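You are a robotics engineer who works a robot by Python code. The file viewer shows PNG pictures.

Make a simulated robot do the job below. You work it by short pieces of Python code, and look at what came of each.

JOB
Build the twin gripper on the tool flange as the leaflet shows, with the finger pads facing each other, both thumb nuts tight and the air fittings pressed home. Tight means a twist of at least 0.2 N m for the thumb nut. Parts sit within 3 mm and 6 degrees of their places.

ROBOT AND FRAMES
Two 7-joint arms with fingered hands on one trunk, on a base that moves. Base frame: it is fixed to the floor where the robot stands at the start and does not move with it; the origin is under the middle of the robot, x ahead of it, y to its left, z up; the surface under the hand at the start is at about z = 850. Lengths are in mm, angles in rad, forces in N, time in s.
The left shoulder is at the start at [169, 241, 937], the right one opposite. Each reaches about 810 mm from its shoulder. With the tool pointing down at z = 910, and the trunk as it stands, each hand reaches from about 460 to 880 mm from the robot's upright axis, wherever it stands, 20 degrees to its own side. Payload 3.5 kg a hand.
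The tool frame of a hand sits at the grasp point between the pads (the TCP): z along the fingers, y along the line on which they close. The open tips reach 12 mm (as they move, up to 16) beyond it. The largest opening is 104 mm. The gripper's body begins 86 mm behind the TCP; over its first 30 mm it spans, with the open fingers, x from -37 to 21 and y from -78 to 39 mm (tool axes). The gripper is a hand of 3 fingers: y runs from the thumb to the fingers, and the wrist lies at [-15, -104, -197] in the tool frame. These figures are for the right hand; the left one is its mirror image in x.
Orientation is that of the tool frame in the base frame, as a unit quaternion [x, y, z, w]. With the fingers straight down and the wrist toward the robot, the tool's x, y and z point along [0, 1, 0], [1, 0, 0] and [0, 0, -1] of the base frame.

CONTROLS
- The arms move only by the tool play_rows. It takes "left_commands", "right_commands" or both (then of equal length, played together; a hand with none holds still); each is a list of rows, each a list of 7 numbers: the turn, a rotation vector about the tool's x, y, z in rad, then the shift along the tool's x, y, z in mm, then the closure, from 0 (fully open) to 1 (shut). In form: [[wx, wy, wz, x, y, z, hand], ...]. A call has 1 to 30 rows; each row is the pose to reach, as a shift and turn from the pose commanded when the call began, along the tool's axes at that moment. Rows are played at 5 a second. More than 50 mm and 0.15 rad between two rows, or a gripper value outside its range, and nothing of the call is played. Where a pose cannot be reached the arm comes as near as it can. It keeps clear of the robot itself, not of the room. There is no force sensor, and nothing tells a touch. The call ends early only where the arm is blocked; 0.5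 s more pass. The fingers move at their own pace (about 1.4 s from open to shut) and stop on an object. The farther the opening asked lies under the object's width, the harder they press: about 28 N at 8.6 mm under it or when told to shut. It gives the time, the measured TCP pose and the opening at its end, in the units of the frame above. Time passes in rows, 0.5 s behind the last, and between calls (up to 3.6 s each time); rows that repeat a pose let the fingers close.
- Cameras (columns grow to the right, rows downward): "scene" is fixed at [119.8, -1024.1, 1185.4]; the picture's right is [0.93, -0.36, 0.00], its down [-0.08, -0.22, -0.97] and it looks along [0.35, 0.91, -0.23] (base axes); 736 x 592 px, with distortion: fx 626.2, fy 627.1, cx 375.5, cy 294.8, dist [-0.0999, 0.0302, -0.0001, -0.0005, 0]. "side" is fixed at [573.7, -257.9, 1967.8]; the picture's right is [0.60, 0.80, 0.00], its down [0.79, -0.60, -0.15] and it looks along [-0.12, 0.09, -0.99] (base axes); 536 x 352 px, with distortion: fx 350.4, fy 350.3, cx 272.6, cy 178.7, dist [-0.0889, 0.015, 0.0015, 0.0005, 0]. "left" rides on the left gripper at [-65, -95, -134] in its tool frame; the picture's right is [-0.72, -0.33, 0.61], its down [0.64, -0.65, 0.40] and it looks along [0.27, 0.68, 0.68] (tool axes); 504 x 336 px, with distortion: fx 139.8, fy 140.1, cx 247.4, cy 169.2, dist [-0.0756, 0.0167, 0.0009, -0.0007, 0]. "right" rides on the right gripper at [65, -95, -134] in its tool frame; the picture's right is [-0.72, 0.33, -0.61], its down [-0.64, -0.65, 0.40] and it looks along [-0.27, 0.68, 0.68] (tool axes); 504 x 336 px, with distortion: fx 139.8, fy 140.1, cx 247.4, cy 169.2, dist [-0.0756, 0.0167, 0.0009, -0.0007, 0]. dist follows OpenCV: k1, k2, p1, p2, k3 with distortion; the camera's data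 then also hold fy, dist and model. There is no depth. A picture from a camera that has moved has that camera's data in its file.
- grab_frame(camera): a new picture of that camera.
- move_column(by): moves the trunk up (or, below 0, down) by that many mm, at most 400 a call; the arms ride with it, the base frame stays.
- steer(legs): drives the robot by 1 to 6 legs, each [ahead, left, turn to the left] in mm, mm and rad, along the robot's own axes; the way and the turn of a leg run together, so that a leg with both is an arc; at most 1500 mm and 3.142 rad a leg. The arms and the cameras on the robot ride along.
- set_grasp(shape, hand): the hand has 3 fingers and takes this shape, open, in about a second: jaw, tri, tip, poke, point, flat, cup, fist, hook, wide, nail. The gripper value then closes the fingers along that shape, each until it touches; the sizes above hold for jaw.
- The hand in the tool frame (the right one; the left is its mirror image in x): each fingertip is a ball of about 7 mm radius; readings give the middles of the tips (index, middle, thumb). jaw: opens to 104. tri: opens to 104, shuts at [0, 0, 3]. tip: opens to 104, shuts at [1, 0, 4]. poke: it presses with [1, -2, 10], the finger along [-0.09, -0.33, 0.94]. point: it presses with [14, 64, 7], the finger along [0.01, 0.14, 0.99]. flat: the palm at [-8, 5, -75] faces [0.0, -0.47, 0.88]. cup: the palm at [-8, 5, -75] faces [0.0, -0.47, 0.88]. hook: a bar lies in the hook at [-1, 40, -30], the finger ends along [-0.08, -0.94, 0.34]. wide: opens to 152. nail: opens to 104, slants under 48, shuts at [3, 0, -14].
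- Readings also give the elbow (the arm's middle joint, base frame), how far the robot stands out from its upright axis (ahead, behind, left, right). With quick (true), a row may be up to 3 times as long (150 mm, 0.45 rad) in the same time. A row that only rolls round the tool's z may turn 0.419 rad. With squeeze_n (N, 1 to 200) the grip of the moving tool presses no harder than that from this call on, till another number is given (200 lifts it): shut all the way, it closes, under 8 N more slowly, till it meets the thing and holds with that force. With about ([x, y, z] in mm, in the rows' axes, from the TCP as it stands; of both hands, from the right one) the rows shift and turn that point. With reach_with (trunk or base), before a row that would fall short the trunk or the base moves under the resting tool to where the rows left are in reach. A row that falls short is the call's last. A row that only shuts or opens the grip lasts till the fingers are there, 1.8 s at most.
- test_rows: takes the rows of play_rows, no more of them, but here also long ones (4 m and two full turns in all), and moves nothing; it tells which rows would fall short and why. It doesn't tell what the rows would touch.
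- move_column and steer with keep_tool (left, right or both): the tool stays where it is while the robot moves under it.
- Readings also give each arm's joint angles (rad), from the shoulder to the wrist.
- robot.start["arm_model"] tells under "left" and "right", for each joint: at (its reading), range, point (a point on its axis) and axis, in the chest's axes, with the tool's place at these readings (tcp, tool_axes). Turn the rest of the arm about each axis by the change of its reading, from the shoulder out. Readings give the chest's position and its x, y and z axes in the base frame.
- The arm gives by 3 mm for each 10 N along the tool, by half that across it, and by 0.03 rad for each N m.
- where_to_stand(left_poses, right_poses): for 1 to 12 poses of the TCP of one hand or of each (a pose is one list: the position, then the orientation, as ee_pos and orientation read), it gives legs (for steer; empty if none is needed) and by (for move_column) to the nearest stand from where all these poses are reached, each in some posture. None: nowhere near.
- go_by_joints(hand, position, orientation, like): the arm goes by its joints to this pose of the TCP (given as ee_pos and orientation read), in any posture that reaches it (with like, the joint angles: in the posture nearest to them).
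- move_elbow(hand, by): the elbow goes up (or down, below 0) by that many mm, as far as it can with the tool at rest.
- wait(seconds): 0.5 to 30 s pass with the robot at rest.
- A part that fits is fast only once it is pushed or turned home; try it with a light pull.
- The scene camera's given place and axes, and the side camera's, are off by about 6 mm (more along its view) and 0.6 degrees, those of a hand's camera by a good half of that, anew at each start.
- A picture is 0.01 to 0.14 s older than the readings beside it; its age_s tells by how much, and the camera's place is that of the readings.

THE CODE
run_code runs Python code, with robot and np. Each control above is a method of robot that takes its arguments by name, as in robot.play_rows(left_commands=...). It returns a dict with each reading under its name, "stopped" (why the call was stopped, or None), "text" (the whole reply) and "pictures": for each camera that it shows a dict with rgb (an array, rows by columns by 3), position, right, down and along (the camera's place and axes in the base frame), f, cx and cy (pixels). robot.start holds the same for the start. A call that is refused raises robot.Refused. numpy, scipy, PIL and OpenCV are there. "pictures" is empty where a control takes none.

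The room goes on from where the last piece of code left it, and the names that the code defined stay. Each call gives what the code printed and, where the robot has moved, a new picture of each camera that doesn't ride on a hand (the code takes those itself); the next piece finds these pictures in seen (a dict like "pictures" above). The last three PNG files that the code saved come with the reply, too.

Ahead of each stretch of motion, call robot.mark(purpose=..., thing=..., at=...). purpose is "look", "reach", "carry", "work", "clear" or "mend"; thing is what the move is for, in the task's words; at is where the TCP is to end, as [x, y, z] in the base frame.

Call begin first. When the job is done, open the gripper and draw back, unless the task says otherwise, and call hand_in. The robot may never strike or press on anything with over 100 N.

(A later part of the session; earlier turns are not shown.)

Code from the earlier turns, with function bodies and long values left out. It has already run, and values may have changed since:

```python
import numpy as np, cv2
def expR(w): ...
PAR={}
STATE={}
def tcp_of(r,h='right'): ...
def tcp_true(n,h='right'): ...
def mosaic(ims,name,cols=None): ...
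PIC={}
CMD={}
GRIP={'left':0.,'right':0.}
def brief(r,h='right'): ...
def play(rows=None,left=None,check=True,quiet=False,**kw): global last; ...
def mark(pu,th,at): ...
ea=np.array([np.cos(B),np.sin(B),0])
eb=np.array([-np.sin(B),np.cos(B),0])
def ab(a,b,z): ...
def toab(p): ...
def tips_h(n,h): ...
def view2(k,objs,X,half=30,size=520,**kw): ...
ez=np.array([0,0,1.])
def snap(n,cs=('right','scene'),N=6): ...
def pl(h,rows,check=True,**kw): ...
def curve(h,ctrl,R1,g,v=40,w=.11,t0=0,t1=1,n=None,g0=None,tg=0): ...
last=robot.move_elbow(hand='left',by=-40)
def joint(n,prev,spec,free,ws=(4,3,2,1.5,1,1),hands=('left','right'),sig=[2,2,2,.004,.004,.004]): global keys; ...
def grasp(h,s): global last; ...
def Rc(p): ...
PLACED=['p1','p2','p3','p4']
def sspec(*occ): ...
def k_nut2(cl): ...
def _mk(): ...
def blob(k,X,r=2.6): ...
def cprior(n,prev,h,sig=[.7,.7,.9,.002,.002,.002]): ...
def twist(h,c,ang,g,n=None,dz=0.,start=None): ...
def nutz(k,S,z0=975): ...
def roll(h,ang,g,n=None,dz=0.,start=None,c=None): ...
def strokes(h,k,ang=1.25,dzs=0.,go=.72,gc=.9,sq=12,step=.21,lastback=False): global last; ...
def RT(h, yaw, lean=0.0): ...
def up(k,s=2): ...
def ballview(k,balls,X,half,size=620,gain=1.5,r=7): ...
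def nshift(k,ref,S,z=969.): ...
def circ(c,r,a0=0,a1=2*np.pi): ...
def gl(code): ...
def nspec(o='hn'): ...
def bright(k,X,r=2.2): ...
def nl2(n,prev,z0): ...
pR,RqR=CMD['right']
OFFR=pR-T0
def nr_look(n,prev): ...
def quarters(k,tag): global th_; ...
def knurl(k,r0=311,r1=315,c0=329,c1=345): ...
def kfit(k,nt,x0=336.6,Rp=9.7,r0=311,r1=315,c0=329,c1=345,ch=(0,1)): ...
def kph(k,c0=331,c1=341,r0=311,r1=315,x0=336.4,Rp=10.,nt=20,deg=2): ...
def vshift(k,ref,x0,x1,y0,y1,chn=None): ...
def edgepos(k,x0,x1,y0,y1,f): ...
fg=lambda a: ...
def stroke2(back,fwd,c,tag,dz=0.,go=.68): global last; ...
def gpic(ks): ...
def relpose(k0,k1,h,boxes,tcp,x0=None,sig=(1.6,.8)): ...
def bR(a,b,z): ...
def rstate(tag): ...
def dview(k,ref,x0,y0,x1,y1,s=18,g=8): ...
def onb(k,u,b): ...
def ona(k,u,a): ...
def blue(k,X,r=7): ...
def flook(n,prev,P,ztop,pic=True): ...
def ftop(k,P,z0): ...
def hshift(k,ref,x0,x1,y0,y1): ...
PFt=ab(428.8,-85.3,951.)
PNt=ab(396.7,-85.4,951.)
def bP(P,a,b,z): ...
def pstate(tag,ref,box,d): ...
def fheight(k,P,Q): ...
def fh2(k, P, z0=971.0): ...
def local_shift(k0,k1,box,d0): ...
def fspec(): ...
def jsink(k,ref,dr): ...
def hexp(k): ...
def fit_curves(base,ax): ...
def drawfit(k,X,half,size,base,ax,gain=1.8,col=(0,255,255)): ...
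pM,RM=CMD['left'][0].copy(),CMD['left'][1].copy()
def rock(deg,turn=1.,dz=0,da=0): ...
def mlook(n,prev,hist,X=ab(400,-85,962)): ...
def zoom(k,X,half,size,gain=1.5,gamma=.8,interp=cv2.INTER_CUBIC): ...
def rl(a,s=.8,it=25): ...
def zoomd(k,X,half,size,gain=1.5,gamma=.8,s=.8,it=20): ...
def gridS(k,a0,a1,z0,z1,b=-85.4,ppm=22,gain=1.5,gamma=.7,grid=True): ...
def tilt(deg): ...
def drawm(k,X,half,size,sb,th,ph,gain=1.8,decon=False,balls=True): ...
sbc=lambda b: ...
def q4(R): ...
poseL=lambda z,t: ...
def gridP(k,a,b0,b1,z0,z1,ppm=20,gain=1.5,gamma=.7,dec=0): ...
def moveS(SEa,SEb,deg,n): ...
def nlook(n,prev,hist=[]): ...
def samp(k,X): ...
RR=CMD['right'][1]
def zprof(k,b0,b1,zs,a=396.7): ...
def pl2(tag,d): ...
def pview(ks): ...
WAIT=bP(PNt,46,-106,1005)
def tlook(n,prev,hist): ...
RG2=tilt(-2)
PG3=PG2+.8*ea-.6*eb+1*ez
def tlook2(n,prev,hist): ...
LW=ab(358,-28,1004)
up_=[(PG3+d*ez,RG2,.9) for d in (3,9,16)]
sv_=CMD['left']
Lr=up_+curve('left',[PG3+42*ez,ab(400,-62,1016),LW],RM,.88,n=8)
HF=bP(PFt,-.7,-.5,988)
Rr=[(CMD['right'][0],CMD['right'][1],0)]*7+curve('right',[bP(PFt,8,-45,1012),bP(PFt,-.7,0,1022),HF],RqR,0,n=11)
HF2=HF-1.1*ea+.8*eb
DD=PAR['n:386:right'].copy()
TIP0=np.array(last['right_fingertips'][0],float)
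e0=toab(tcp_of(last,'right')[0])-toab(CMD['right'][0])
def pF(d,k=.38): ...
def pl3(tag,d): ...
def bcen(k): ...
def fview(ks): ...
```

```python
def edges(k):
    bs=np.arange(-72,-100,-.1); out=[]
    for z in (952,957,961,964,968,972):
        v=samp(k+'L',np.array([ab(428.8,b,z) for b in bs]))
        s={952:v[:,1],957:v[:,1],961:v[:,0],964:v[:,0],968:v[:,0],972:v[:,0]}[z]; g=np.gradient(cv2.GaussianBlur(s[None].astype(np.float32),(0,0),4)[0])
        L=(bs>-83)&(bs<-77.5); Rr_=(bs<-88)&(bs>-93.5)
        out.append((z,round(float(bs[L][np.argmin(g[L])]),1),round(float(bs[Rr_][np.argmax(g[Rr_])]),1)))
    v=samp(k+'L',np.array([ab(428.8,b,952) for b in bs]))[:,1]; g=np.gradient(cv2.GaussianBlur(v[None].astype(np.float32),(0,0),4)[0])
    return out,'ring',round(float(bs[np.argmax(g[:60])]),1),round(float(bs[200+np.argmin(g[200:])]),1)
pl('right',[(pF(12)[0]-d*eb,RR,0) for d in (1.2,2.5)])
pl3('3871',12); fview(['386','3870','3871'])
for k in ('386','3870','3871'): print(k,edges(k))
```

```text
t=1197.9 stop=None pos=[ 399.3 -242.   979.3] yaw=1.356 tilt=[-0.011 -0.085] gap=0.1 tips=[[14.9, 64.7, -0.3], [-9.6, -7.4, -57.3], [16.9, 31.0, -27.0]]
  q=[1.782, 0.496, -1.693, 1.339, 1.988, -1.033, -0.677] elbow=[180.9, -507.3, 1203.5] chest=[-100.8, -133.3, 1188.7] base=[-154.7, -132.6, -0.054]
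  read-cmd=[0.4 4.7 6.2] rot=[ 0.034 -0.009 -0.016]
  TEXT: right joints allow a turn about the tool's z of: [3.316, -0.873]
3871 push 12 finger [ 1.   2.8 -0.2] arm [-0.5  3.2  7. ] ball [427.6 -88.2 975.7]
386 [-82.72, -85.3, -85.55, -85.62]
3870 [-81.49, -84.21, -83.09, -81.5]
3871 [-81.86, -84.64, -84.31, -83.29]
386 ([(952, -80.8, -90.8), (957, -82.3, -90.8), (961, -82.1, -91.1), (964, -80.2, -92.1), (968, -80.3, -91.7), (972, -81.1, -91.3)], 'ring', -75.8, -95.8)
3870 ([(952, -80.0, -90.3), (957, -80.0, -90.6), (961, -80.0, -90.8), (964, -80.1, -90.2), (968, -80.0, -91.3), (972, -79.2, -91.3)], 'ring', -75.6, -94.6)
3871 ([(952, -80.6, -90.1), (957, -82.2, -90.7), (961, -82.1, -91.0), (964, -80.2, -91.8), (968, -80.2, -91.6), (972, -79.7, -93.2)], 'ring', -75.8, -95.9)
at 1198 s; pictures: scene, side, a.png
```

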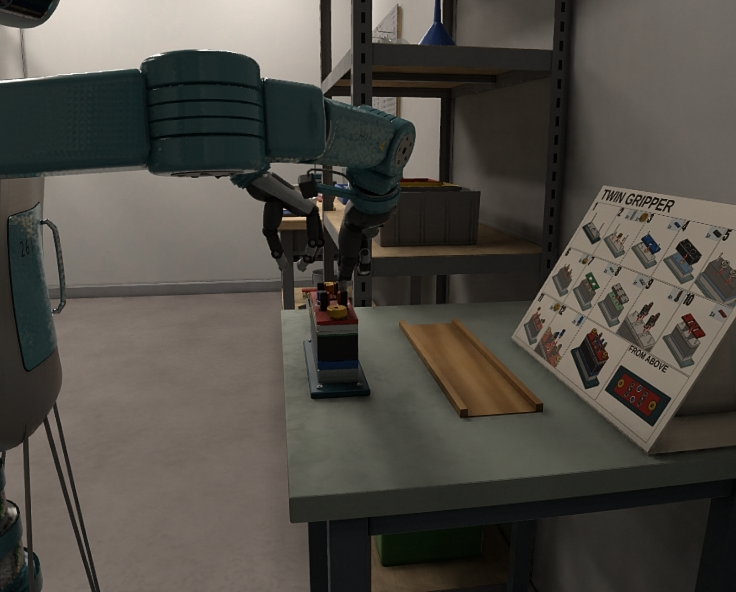

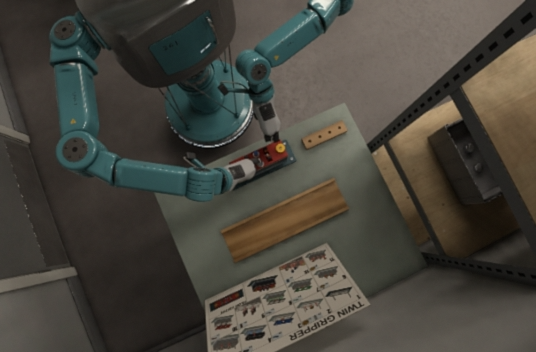

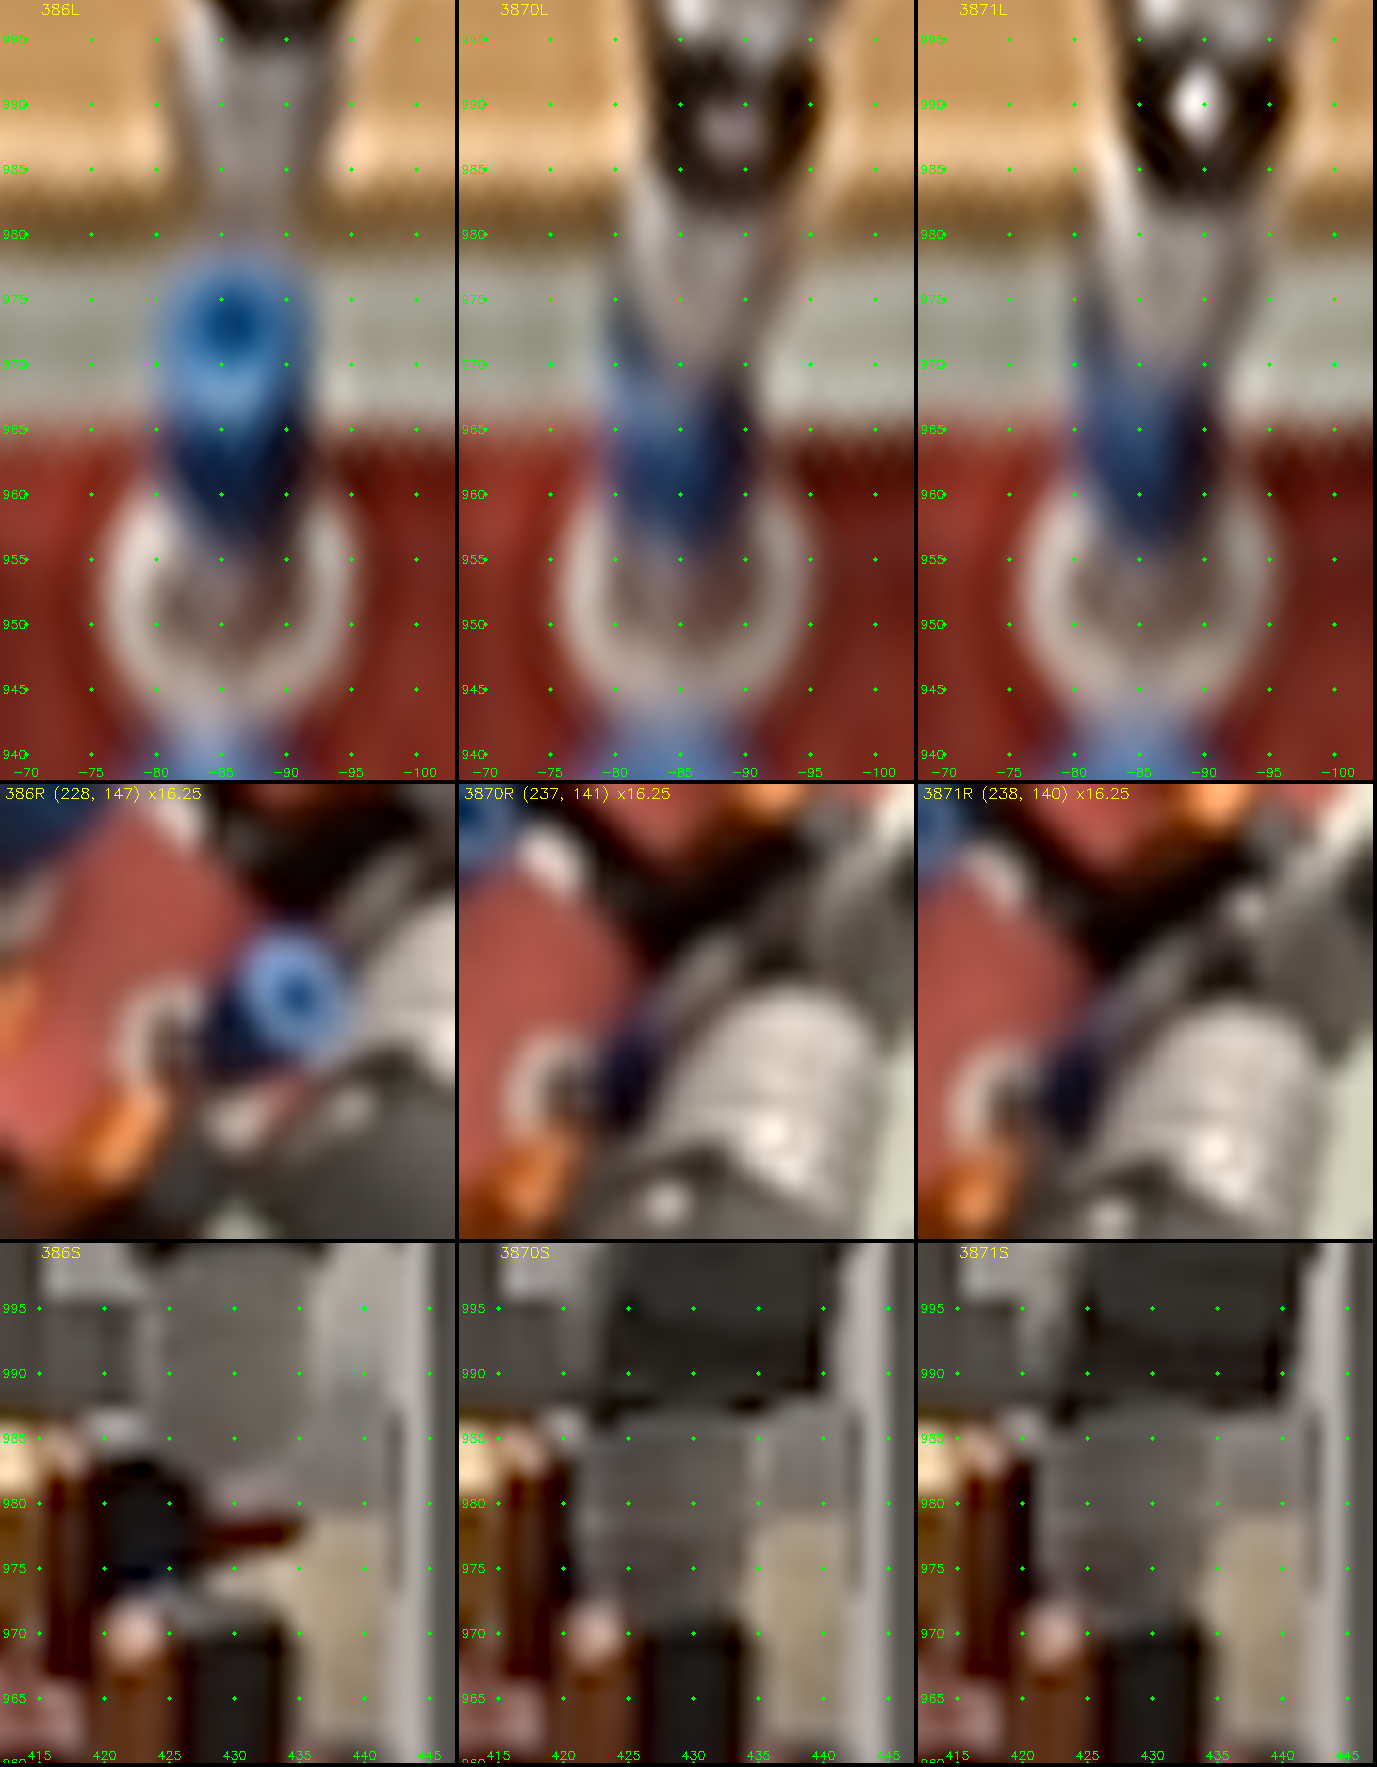

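```python
P12=CMD['right'][0].copy()
def pF2(e): return (P12-e*ez-.45*e*eb-.13*e*ea,RR,0)
pl('right',[pF2(e) for e in (2.5,5,7.5,10)])
pl3('3872',22); fview(['386','3871','3872'])
for k in ('386','3871','3872'): print(k,edges(k))
```

```text
t=1199.2 stop=None pos=[ 399.7 -244.   975.9] yaw=1.352 tilt=[-0.002 -0.058] gap=0.1 tips=[[14.0, 67.0, -1.5], [-9.6, -7.4, -57.3], [16.9, 31.0, -27.0]]
  q=[1.765, 0.522, -1.682, 1.358, 1.99, -1.012, -0.689] elbow=[175.2, -515.6, 1195.8] chest=[-101.5, -133.3, 1188.8] base=[-154.7, -132.7, -0.054]
  read-cmd=[ 3.1  6.8 12.8] rot=[ 0.061 -0.018 -0.02 ]
  TEXT: right joints allow a turn about the tool's z of: [2.443, -0.873]
3872 push 22 finger [ 0.1  5.1 -1.4] arm [ 1.7  5.8 13.6] ball [429.6 -87.5 975.1]
386 [-82.72, -85.3, -85.55, -85.62]
3871 [-81.86, -84.64, -84.31, -83.29]
3872 [-81.92, -84.81, -83.97, -82.54]
386 ([(952, -80.8, -90.8), (957, -82.3, -90.8), (961, -82.1, -91.1), (964, -80.2, -92.1), (968, -80.3, -91.7), (972, -81.1, -91.3)], 'ring', -75.8, -95.8)
3871 ([(952, -80.6, -90.1), (957, -82.2, -90.7), (961, -82.1, -91.0), (964, -80.2, -91.8), (968, -80.2, -91.6), (972, -79.7, -93.2)], 'ring', -75.8, -95.9)
3872 ([(952, -80.2, -90.5), (957, -82.5, -90.8), (961, -82.1, -91.0), (964, -80.2, -91.9), (968, -80.4, -91.6), (972, -80.3, -93.4)], 'ring', -75.8, -95.7)
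at 1199 s; pictures: scene, side, a.png
```

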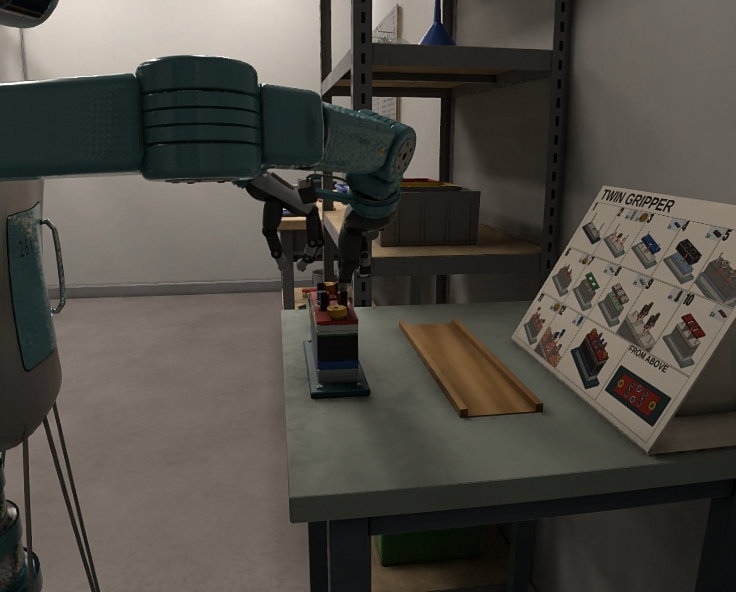

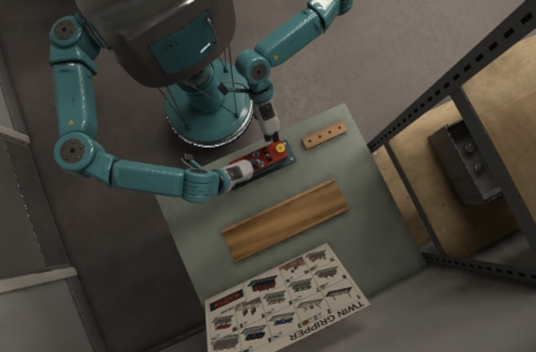

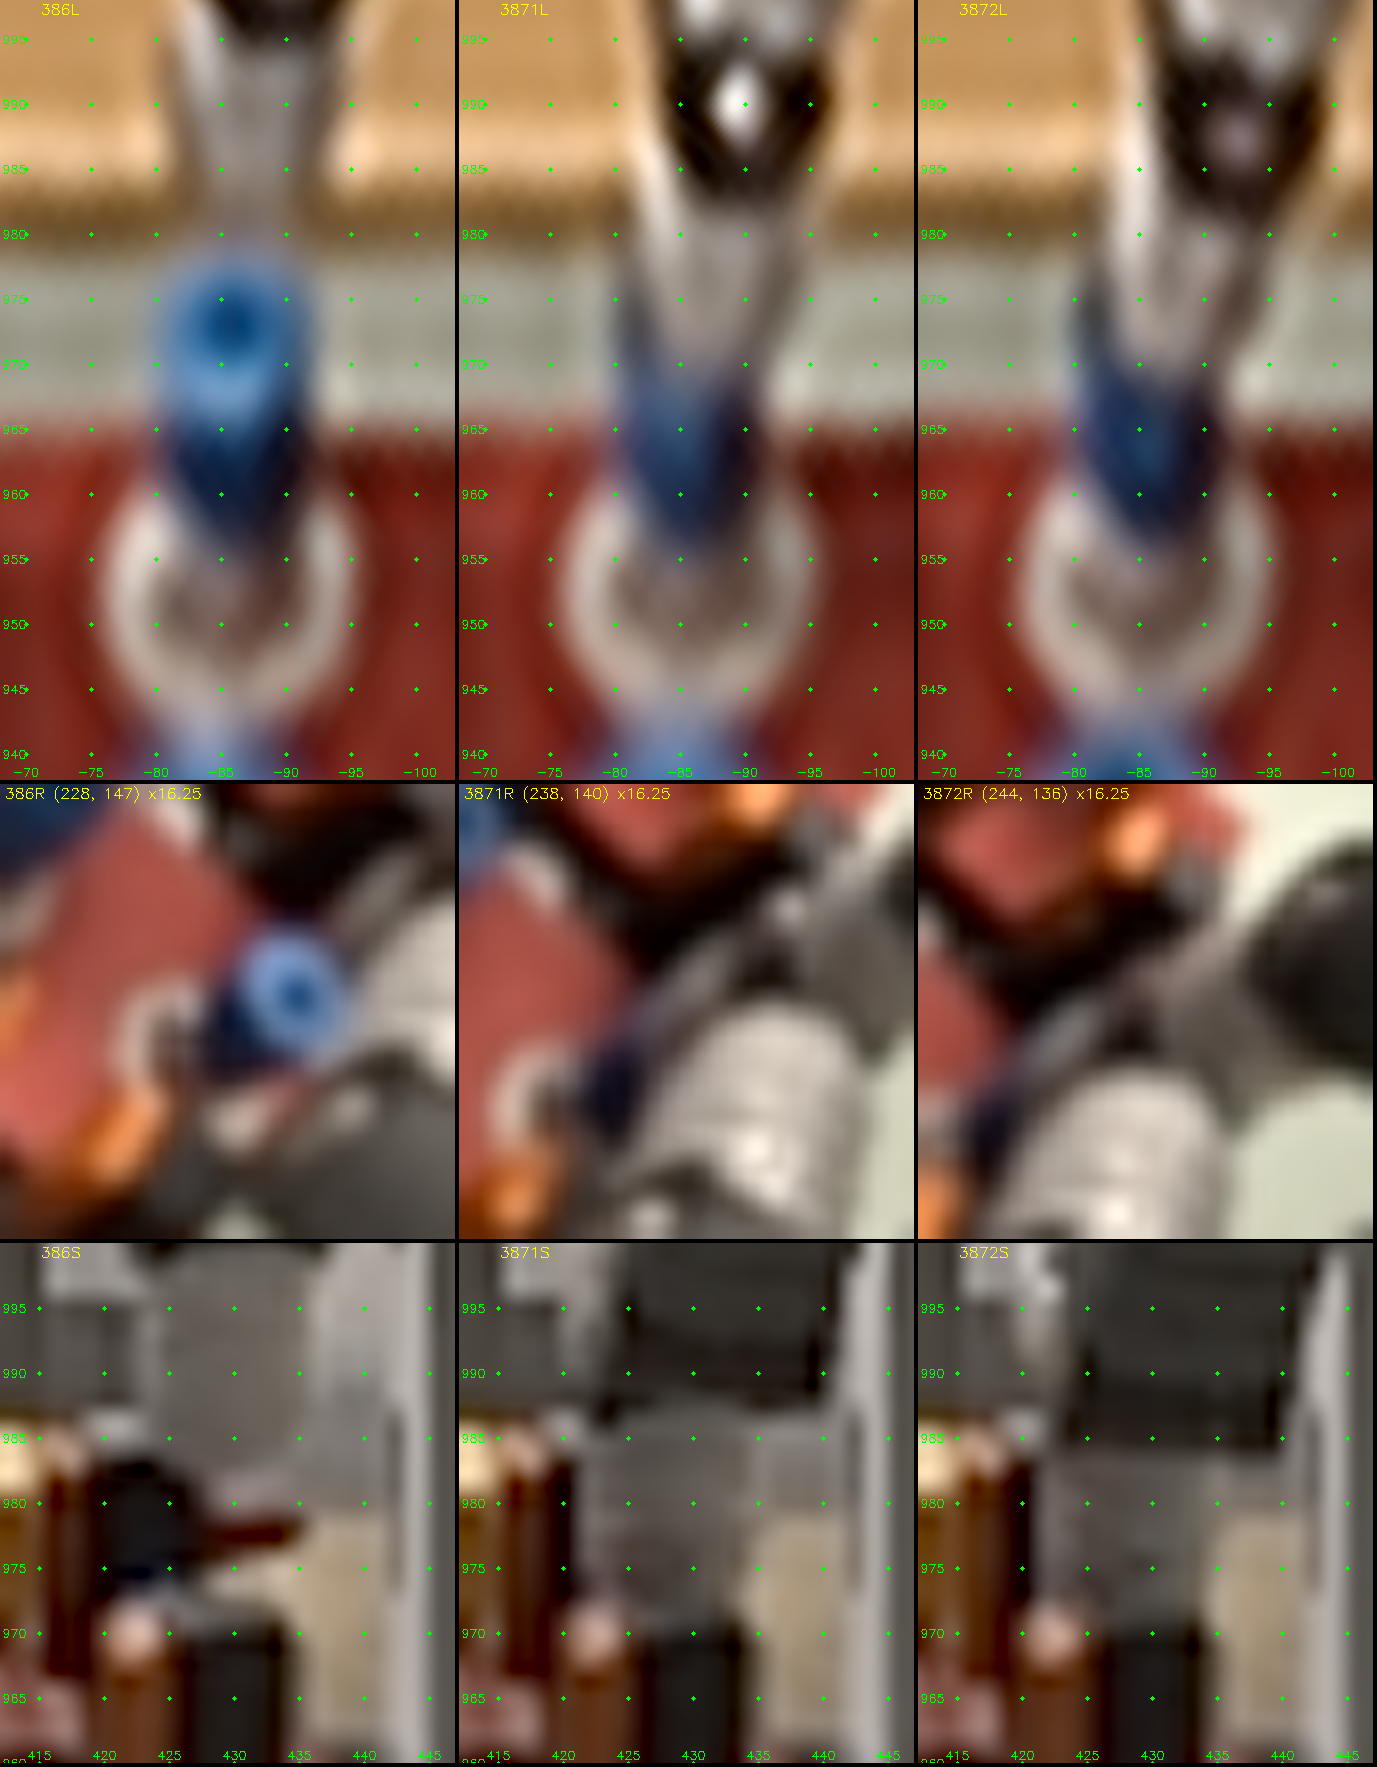

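```python
un=[pF2(5),pF2(0),(HF2-16.3*ez-3.5*eb,RR,0),(HF2-10*ez,RR,0),(HF2+1*ez,RR,0)]
sv_=CMD['right']; CMD['right']=(un[-1][0],RR)
Rr=un+curve('right',[bP(PFt,0,-2,1020),bP(PFt,8,-45,1014),WAIT],RqR,0,n=9); CMD['right']=sv_
Lc=curve('left',[ab(400,-62,1018),PG3+44*ez,PG3+12*ez],RG2,.88,n=9)
Lr=[(CMD['left'][0],CMD['left'][1],.88)]*8+Lc+[(PG3+7*ez,RG2,.88),(PG3+3*ez,RG2,.92),(PG3,RG2,.92)]
print([(toab(r[0])).round().tolist() for r in Lc])
mark('reach','first air fitting',tcp_true('384','left')[0])
play(Rr,left=Lr,check=True,quiet=True); brief(last)
pl('left',[(PG3,RG2,1.0)]*2,squeeze_n=6)
STATE['385']['cmds']['right']=STATE['385']['cmds']['right']
tlook2('388','384',[])
mark('work','first air fitting',tcp_true('388','left')[0]+3*ez)
pl('left',[(PG3+d*ez,RG2,1.0) for d in (1,2,3)])
tlook2('389','388',['385','388'])
```

```text
[[363.0, -32.0, 1006.0], [373.0, -40.0, 1008.0], [383.0, -48.0, 1011.0], [393.0, -57.0, 1012.0], [404.0, -65.0, 1012.0], [414.0, -73.0, 1010.0], [422.0, -80.0, 1003.0], [426.0, -84.0, 992.0], [427.0, -84.0, 985.0]]
t=1203.7 stop=None pos=[ 390.8 -346.  1011. ] yaw=1.356 tilt=[-0.017 -0.117] gap=96.0 tips=[[14.1, 61.6, 0.9], [-9.6, -7.4, -57.3], [16.9, 31.0, -27.0]]
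  q=[1.836, 0.716, -1.655, 1.381, 2.033, -1.199, -0.817] elbow=[143.7, -561.1, 1211.0] chest=[-100.6, -133.9, 1186.7] base=[-154.7, -132.6, -0.054]
  read-cmd=[-1.9  1.  -1.4] rot=[ 0.002 -0.004 -0.016]
  TEXT: left joints allow a turn about the tool's z of: [1.92, -1.571] | right joints allow a turn about the tool's z of: [3.665, -1.047]
t=1204.8 stop=None pos=[ 400.  -173.5  969.8] yaw=-0.207 tilt=[ 0.022 -0.005] gap=5.0 tips=[[-8.3, 7.7, 4.0], [10.0, 8.3, 3.9], [0.1, -10.8, 2.7]]
  q=[1.752, 0.241, -1.684, 1.639, 0.944, -1.278, 1.374] elbow=[232.8, 134.7, 1192.4] chest=[-100.4, -134.0, 1186.7] base=[-154.7, -132.6, -0.054]
  read-cmd=[ 0.7 -0.6 -3.2] rot=[0.02  0.002 0.008]
  TEXT: left joints allow a turn about the tool's z of: [1.92, -1.571]
left n [ 1.791 -0.986  0.125  0.01   0.016  0.007] true-cmd [ 2.4 -1.7 -3.7]
right n [ 0.764  1.109  2.573 -0.014  0.006 -0.005] true-cmd [-0.2  2.4  0.8]
388 tcp [429.6 -85.1 969.3] cmd [426.9 -84.  973. ] [[-8.3, 7.7, 4.0], [10.0, 8.3, 3.9], [0.1, -10.8, 2.7]] 5.0
t=1205.9 stop=None pos=[ 399.9 -174.   970.9] yaw=-0.208 tilt=[ 0.019 -0.008] gap=3.1 tips=[[-8.3, 7.7, 4.0], [10.0, 8.3, 3.9], [0.1, -10.8, 2.7]]
  q=[1.756, 0.243, -1.681, 1.641, 0.949, -1.281, 1.372] elbow=[235.4, 133.1, 1192.7] chest=[-100.1, -134.1, 1186.6] base=[-154.7, -132.6, -0.054]
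  read-cmd=[ 0.6 -1.1 -5.1] rot=[0.018 0.005 0.006]
  TEXT: left joints allow a turn about the tool's z of: [1.92, -1.571]
left n [ 2.213 -0.621  0.48   0.011  0.013  0.009] true-cmd [ 2.3 -1.7 -4.7]
right n [ 0.747  1.068  3.278 -0.014  0.006 -0.005] true-cmd [0.  2.2 1.4]
389 tcp [429.5 -85.2 971.3] cmd [426.9 -84.  976. ] [[-8.3, 7.7, 4.0], [10.0, 8.3, 3.9], [0.1, -10.8, 2.7]] 3.1
at 1206 s; pictures: scene, side, a.png
```

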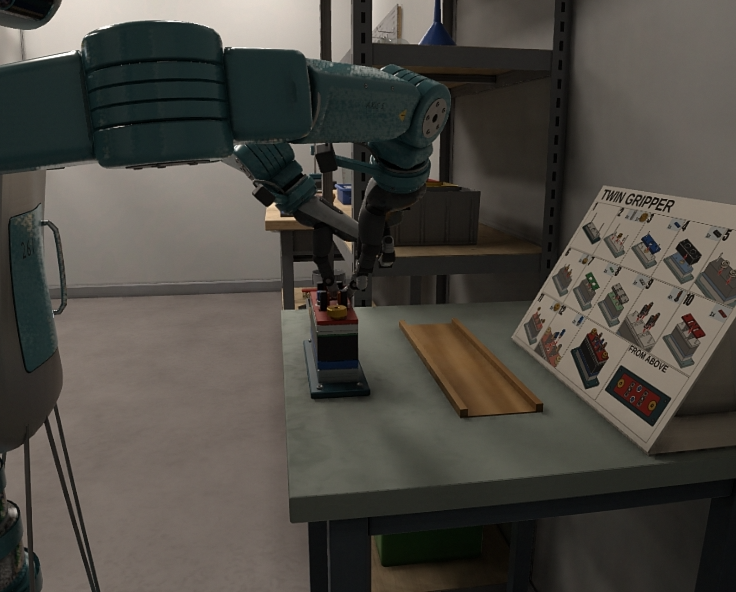

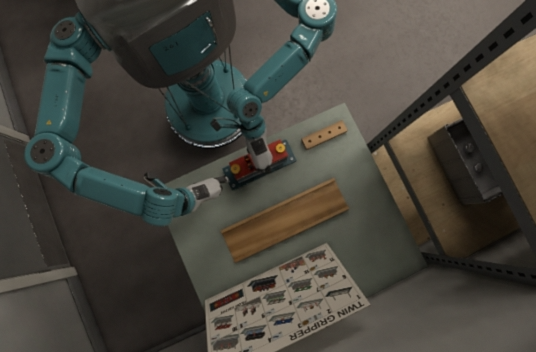

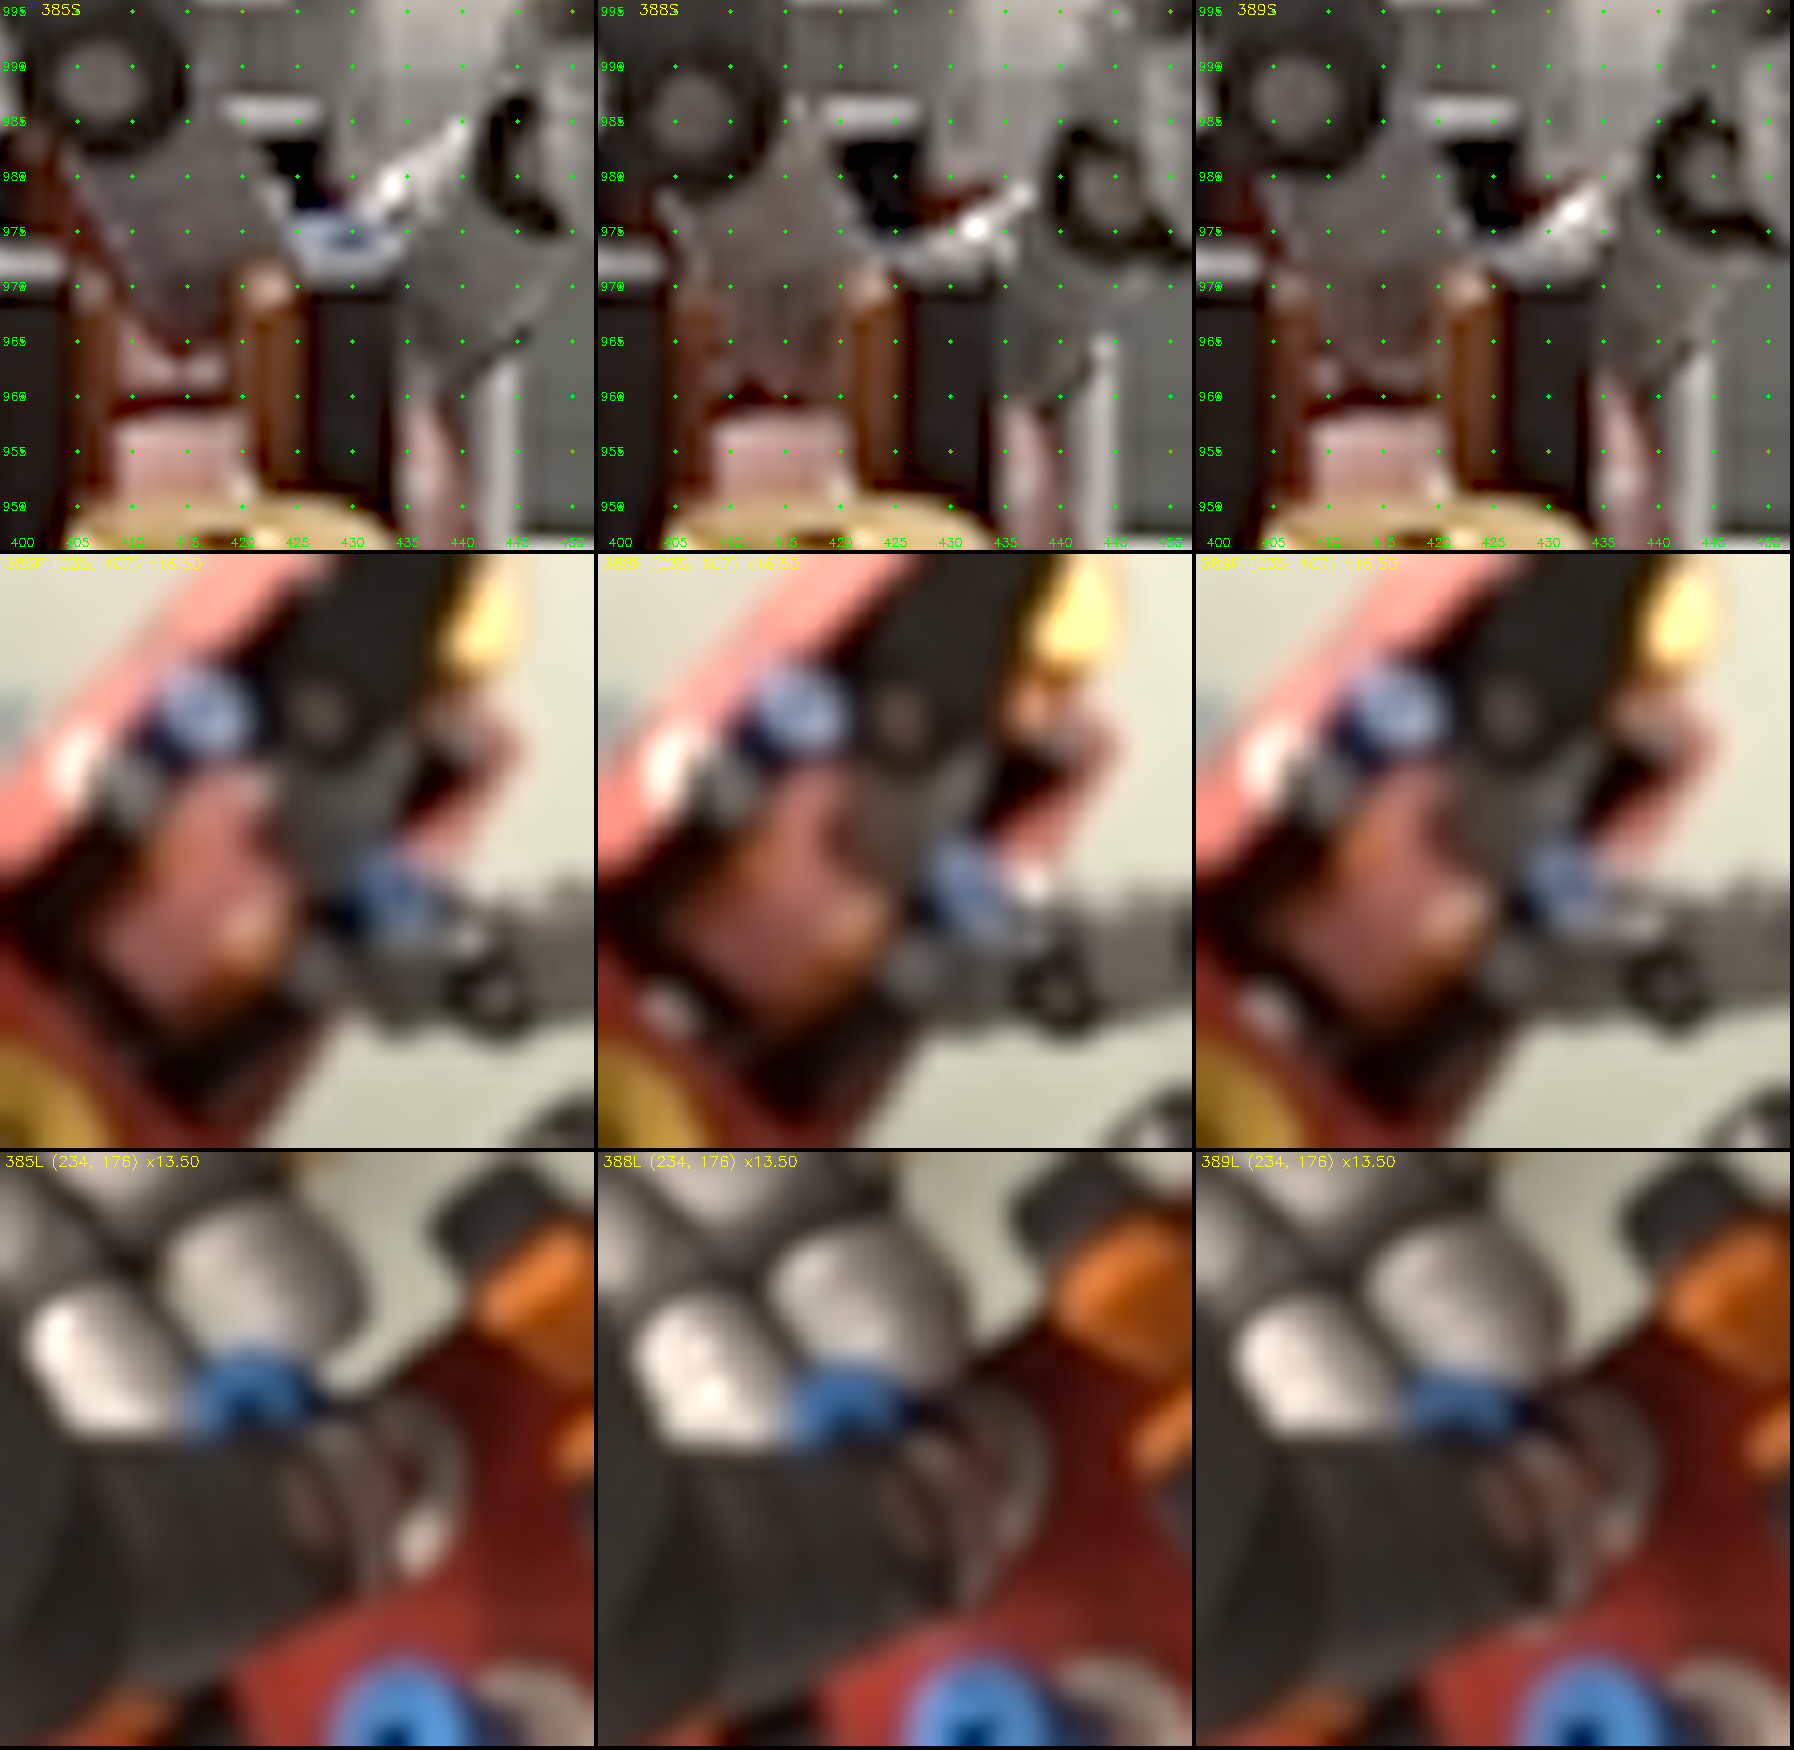

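```python
LE=ab(285,30,1085); RE=bP(PNt,-70,-190,1085)
pl('left',[(PG3+1.5*ez,RG2,1.0),(PG3+1.5*ez+.4*ea,RG2,.91)])
up_=[(PG3+d*ez+.4*ea,RG2,g) for d,g in ((5,.91),(11,.91),(20,.88),(33,.88))]
sv_=CMD['left']; CMD['left']=(up_[-1][0],RG2); g_=GRIP['left']; GRIP['left']=.88
Lc=curve('left',[PG3+95*ez,LE+20*ea,LE],RM,0.,n=9,tg=.15); CMD['left']=sv_; GRIP['left']=g_
Rr=curve('right',[WAIT+55*ez-10*eb,RE],RqR,0,n=11)
print([(toab(r[0])).round().tolist()+[r[2]] for r in Lc])
mark('clear','twin gripper',LE)
play(Rr,left=up_+Lc,check=True,quiet=True,squeeze_n=200)
grasp('right','jaw'); brief(last); brief(last,'left')
snap('390',('left','right','scene','side'),N=16)
cprior('390','386','left',sig=[3,3,3,.008,.008,.008]); cprior('390','389','right',sig=[3,3,3,.008,.008,.008])
joint('390',None,fspec(),[],ws=(4,3,2,1.5,1))
print(PLACED)
Xc=ab(412,-85,930)
mosaic([view2('390L',[],Xc,half=(62,55),size=900,lines=False,gain=1.4),view2('390R',[],Xc,half=(55,55),size=800,lines=False,gain=1.4)],'a.png')
mosaic([view2('390S',[],ab(412,-85,925),half=(55,65),size=900,lines=False,gain=1.7),view2('390D',[],Xc,half=(45,40),size=900,lines=False,gain=1.5)],'b.png')
```

```text
t=1207.2 stop=None pos=[ 400.4 -174.   970.9] yaw=-0.207 tilt=[ 0.022 -0.011] gap=7.8 tips=[[-8.8, 9.8, 3.5], [9.3, 12.3, 4.8], [-0.4, -13.9, 3.2]]
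  q=[1.754, 0.243, -1.681, 1.639, 0.948, -1.279, 1.37] elbow=[235.5, 134.4, 1194.3] chest=[-100.4, -134.0, 1186.7] base=[-154.7, -132.6, -0.054]
  read-cmd=[ 0.8 -1.  -3.6] rot=[0.015 0.003 0.008]
  TEXT: left joints allow a turn about the tool's z of: [1.92, -1.571]
[[425.0, -82.0, 1019.0, 0.88], [413.0, -71.0, 1039.0, 0.0], [396.0, -56.0, 1053.0, 0.0], [378.0, -40.0, 1063.0, 0.0], [359.0, -23.0, 1070.0, 0.0], [339.0, -6.0, 1076.0, 0.0], [319.0, 10.0, 1081.0, 0.0], [297.0, 25.0, 1084.0, 0.0], [285.0, 30.0, 1085.0, 0.0]]
1211.1 [[6.0, 58.0, 2.6], [-10.9, 54.8, 5.1], [2.5, -54.5, 3.9]]
t=1211.1 stop=None pos=[ 259.3 -401.7 1090.1] yaw=1.356 tilt=[-0.018 -0.114] gap=96.5 tips=[[6.0, 58.0, 2.6], [-10.9, 54.8, 5.1], [2.5, -54.5, 3.9]]
  q=[2.011, 1.148, -1.58, 1.916, 2.08, -1.34, -0.625] elbow=[33.6, -645.9, 1231.1] chest=[-102.4, -132.5, 1192.5] base=[-154.7, -132.6, -0.054]
  read-cmd=[-2.2  2.7 -2.3] rot=[ 0.004 -0.002 -0.016]
t=1211.1 stop=None pos=[ 285.7  -36.4 1083.8] yaw=-0.208 tilt=[-0.009 -0.002] gap=103.3 tips=[[-8.3, 57.4, 3.2], [8.4, 59.0, 3.7], [-0.3, -59.7, 1.5]]
  q=[1.983, 0.754, -1.499, 2.288, 1.267, -1.515, 1.395] elbow=[169.8, 280.2, 1254.5] chest=[-102.4, -132.5, 1192.5] base=[-154.7, -132.6, -0.054]
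  read-cmd=[ 0.8 -5.1 -1.2] rot=[ 0.016 -0.001  0.006]
left n [ 4.916 -2.053  7.209  0.02   0.033  0.006] true-cmd [ 5.2 -6.7  6.4]
right n [ 0.996  0.145  4.051 -0.009  0.004 -0.004] true-cmd [-1.   3.1  1.6]
['p1', 'p2', 'p3', 'p4']
at 1235 s; pictures: scene, side, a.png, b.png
```

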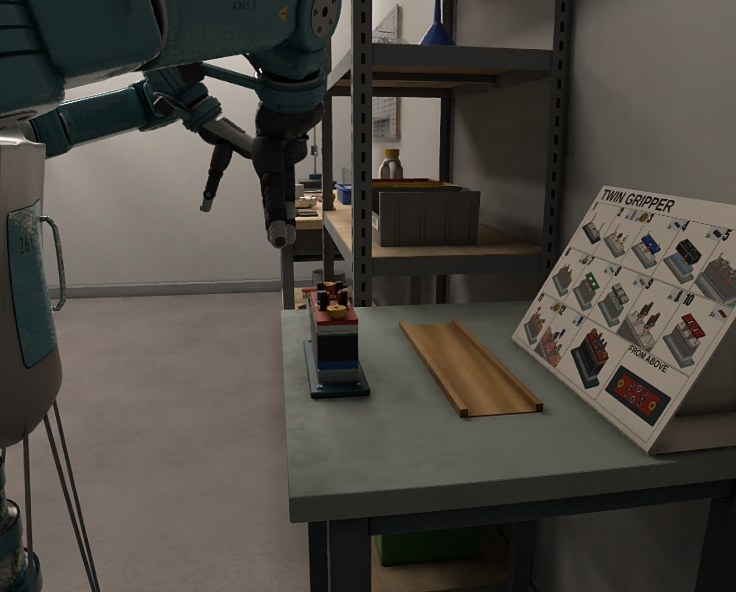

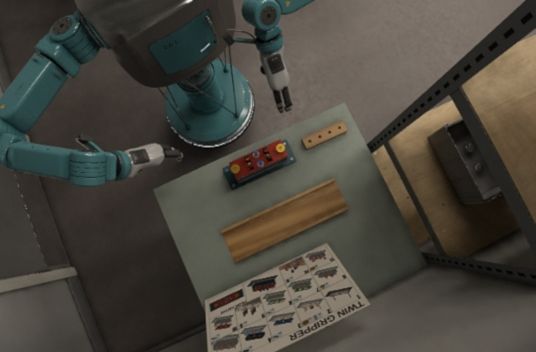

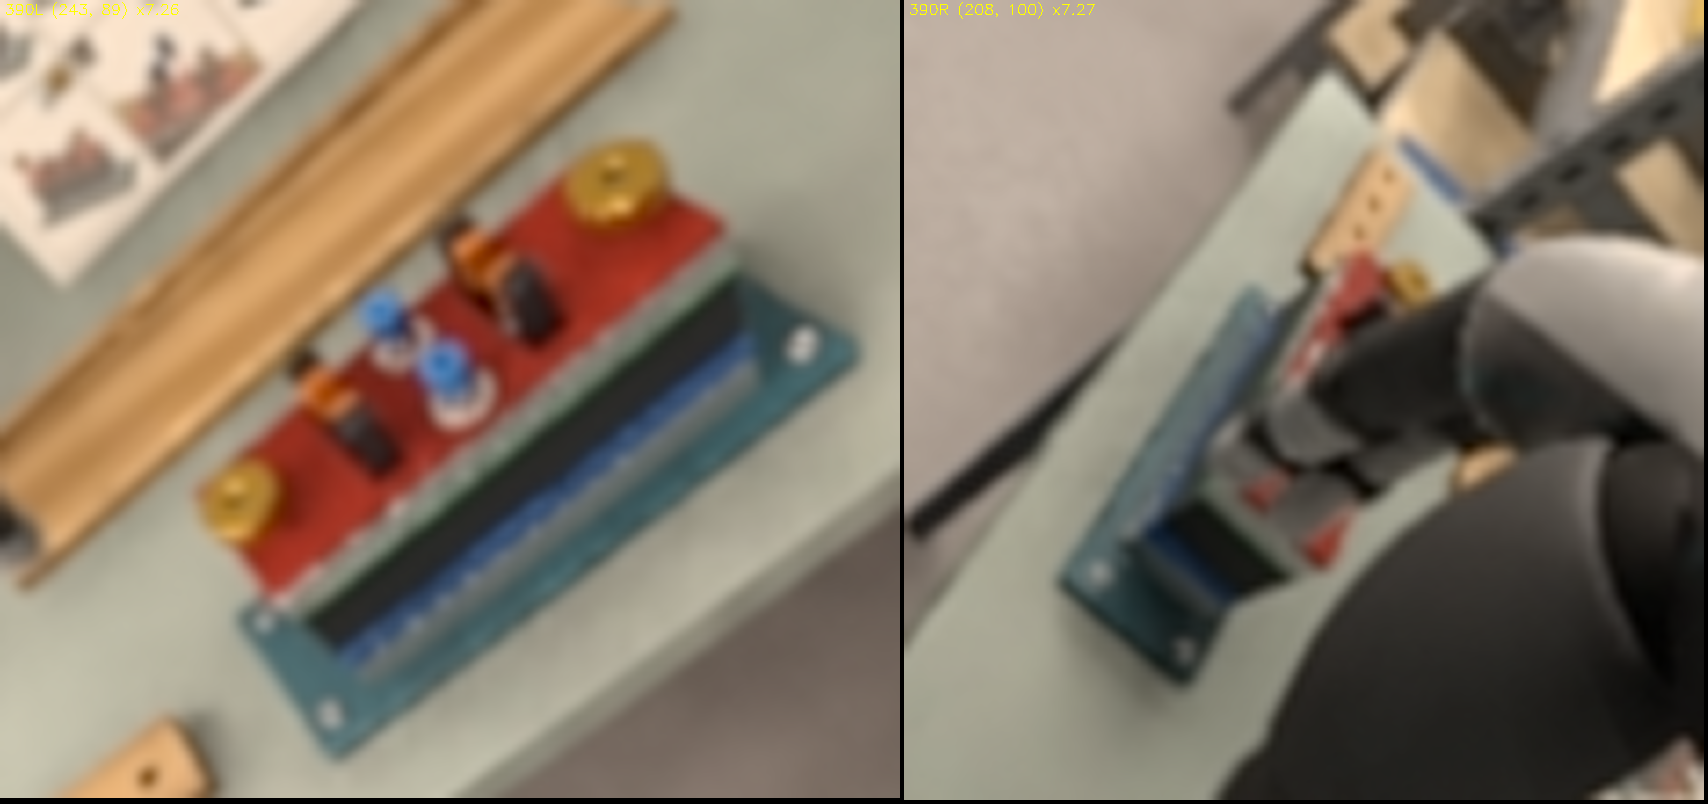

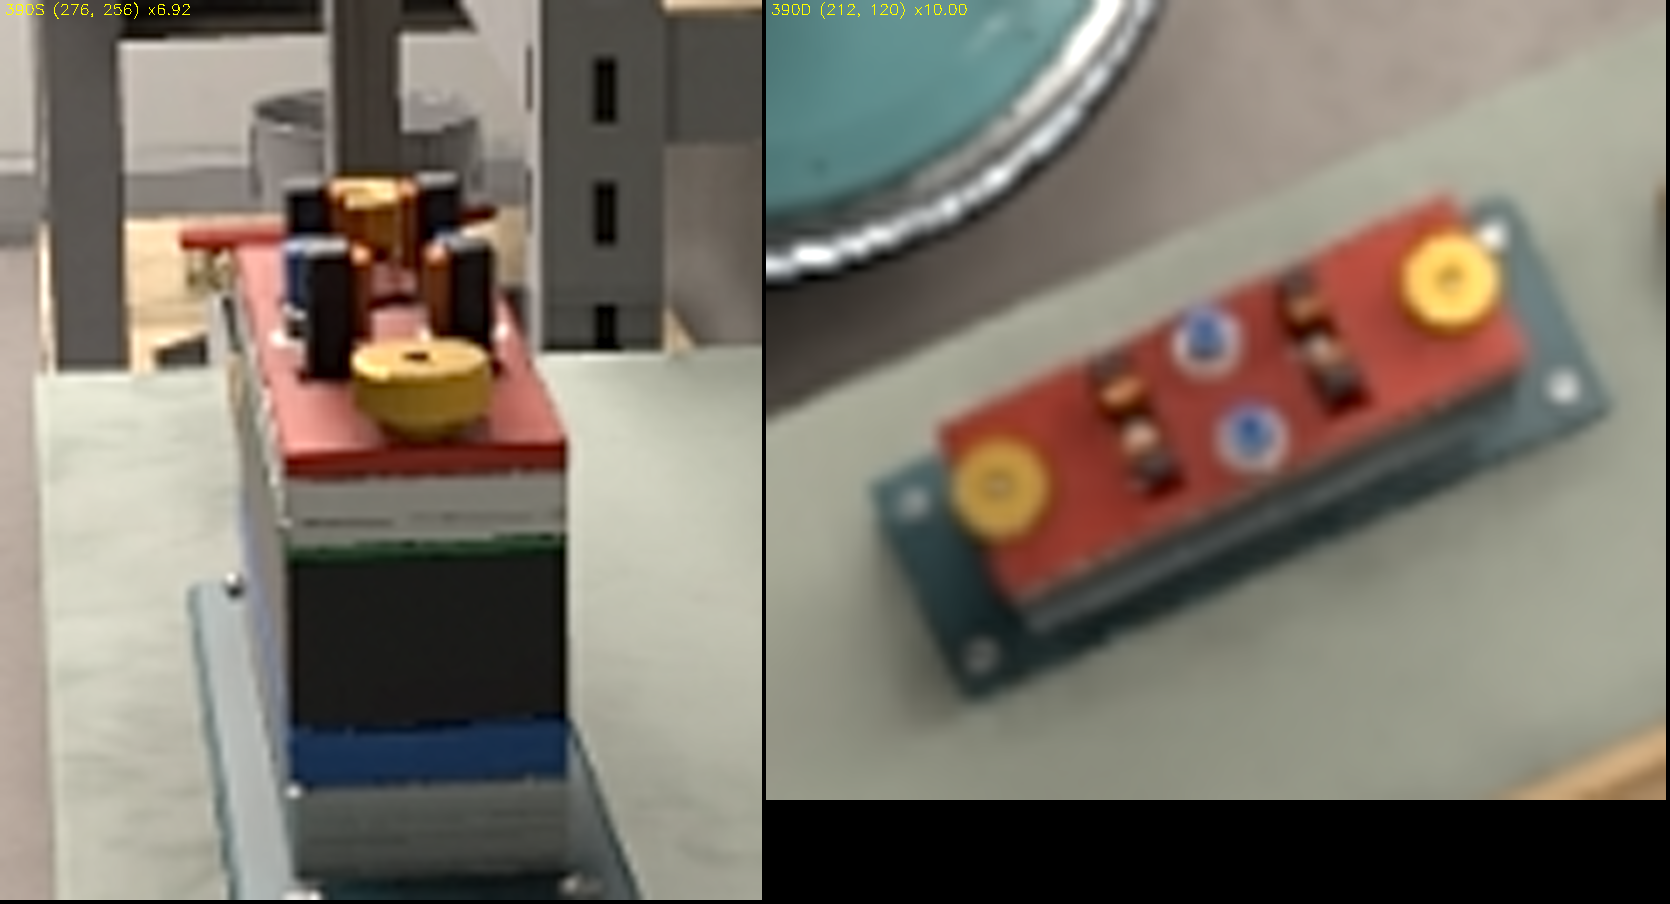

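```python
s0=robot.start['pictures']; 
def u8(k): return np.clip(PIC[k]['f32'],0,255).astype(np.uint8)
mosaic([np.asarray(s0['scene']['rgb']),u8('390S'),np.asarray(s0['side']['rgb']),u8('390D')],'a.png',2)
lf_=cv2.resize(u8('390S')[310:440,510:690],None,fx=6,fy=6,interpolation=cv2.INTER_CUBIC)
mosaic([lf_,view2('390L',['red','nl','nr']+PLACED,ab(412,-85,955),half=(45,40),size=880,pts=False,lines=True,gain=1.4)],'b.png')
zs=np.arange(950,976,1.)
for k in ('378','380','390'): print(k,samp(k+'S',np.array([ab(392.5,-85.4,z) for z in zs]))[:,2].round().astype(int))
print('near nut, posts shift px',hshift('390S','350S',328,346,303,320),hshift('390S','378S',320,330,288,312))
```

```text
378 [ 83  77  29   1  12  17  34  51  32  13  15  17  19  18  19  19  20  20  20  24  56 102 127  93  34   8]
380 [ 97  88  34   0  11  14  45  86  60  26  16  15  18  18  17  15  14  13  13  14  35  78 116  87  30   6]
390 [ 90  87  32  -3   8  10  41  83  63  31  17  18  23  24  24  23  23  23  22  23  49  95 130  96  35   9]
near nut, posts shift px -2.1316282072803006e-14 -0.10000000000002096
at 1235 s; pictures: a.png, b.png
```

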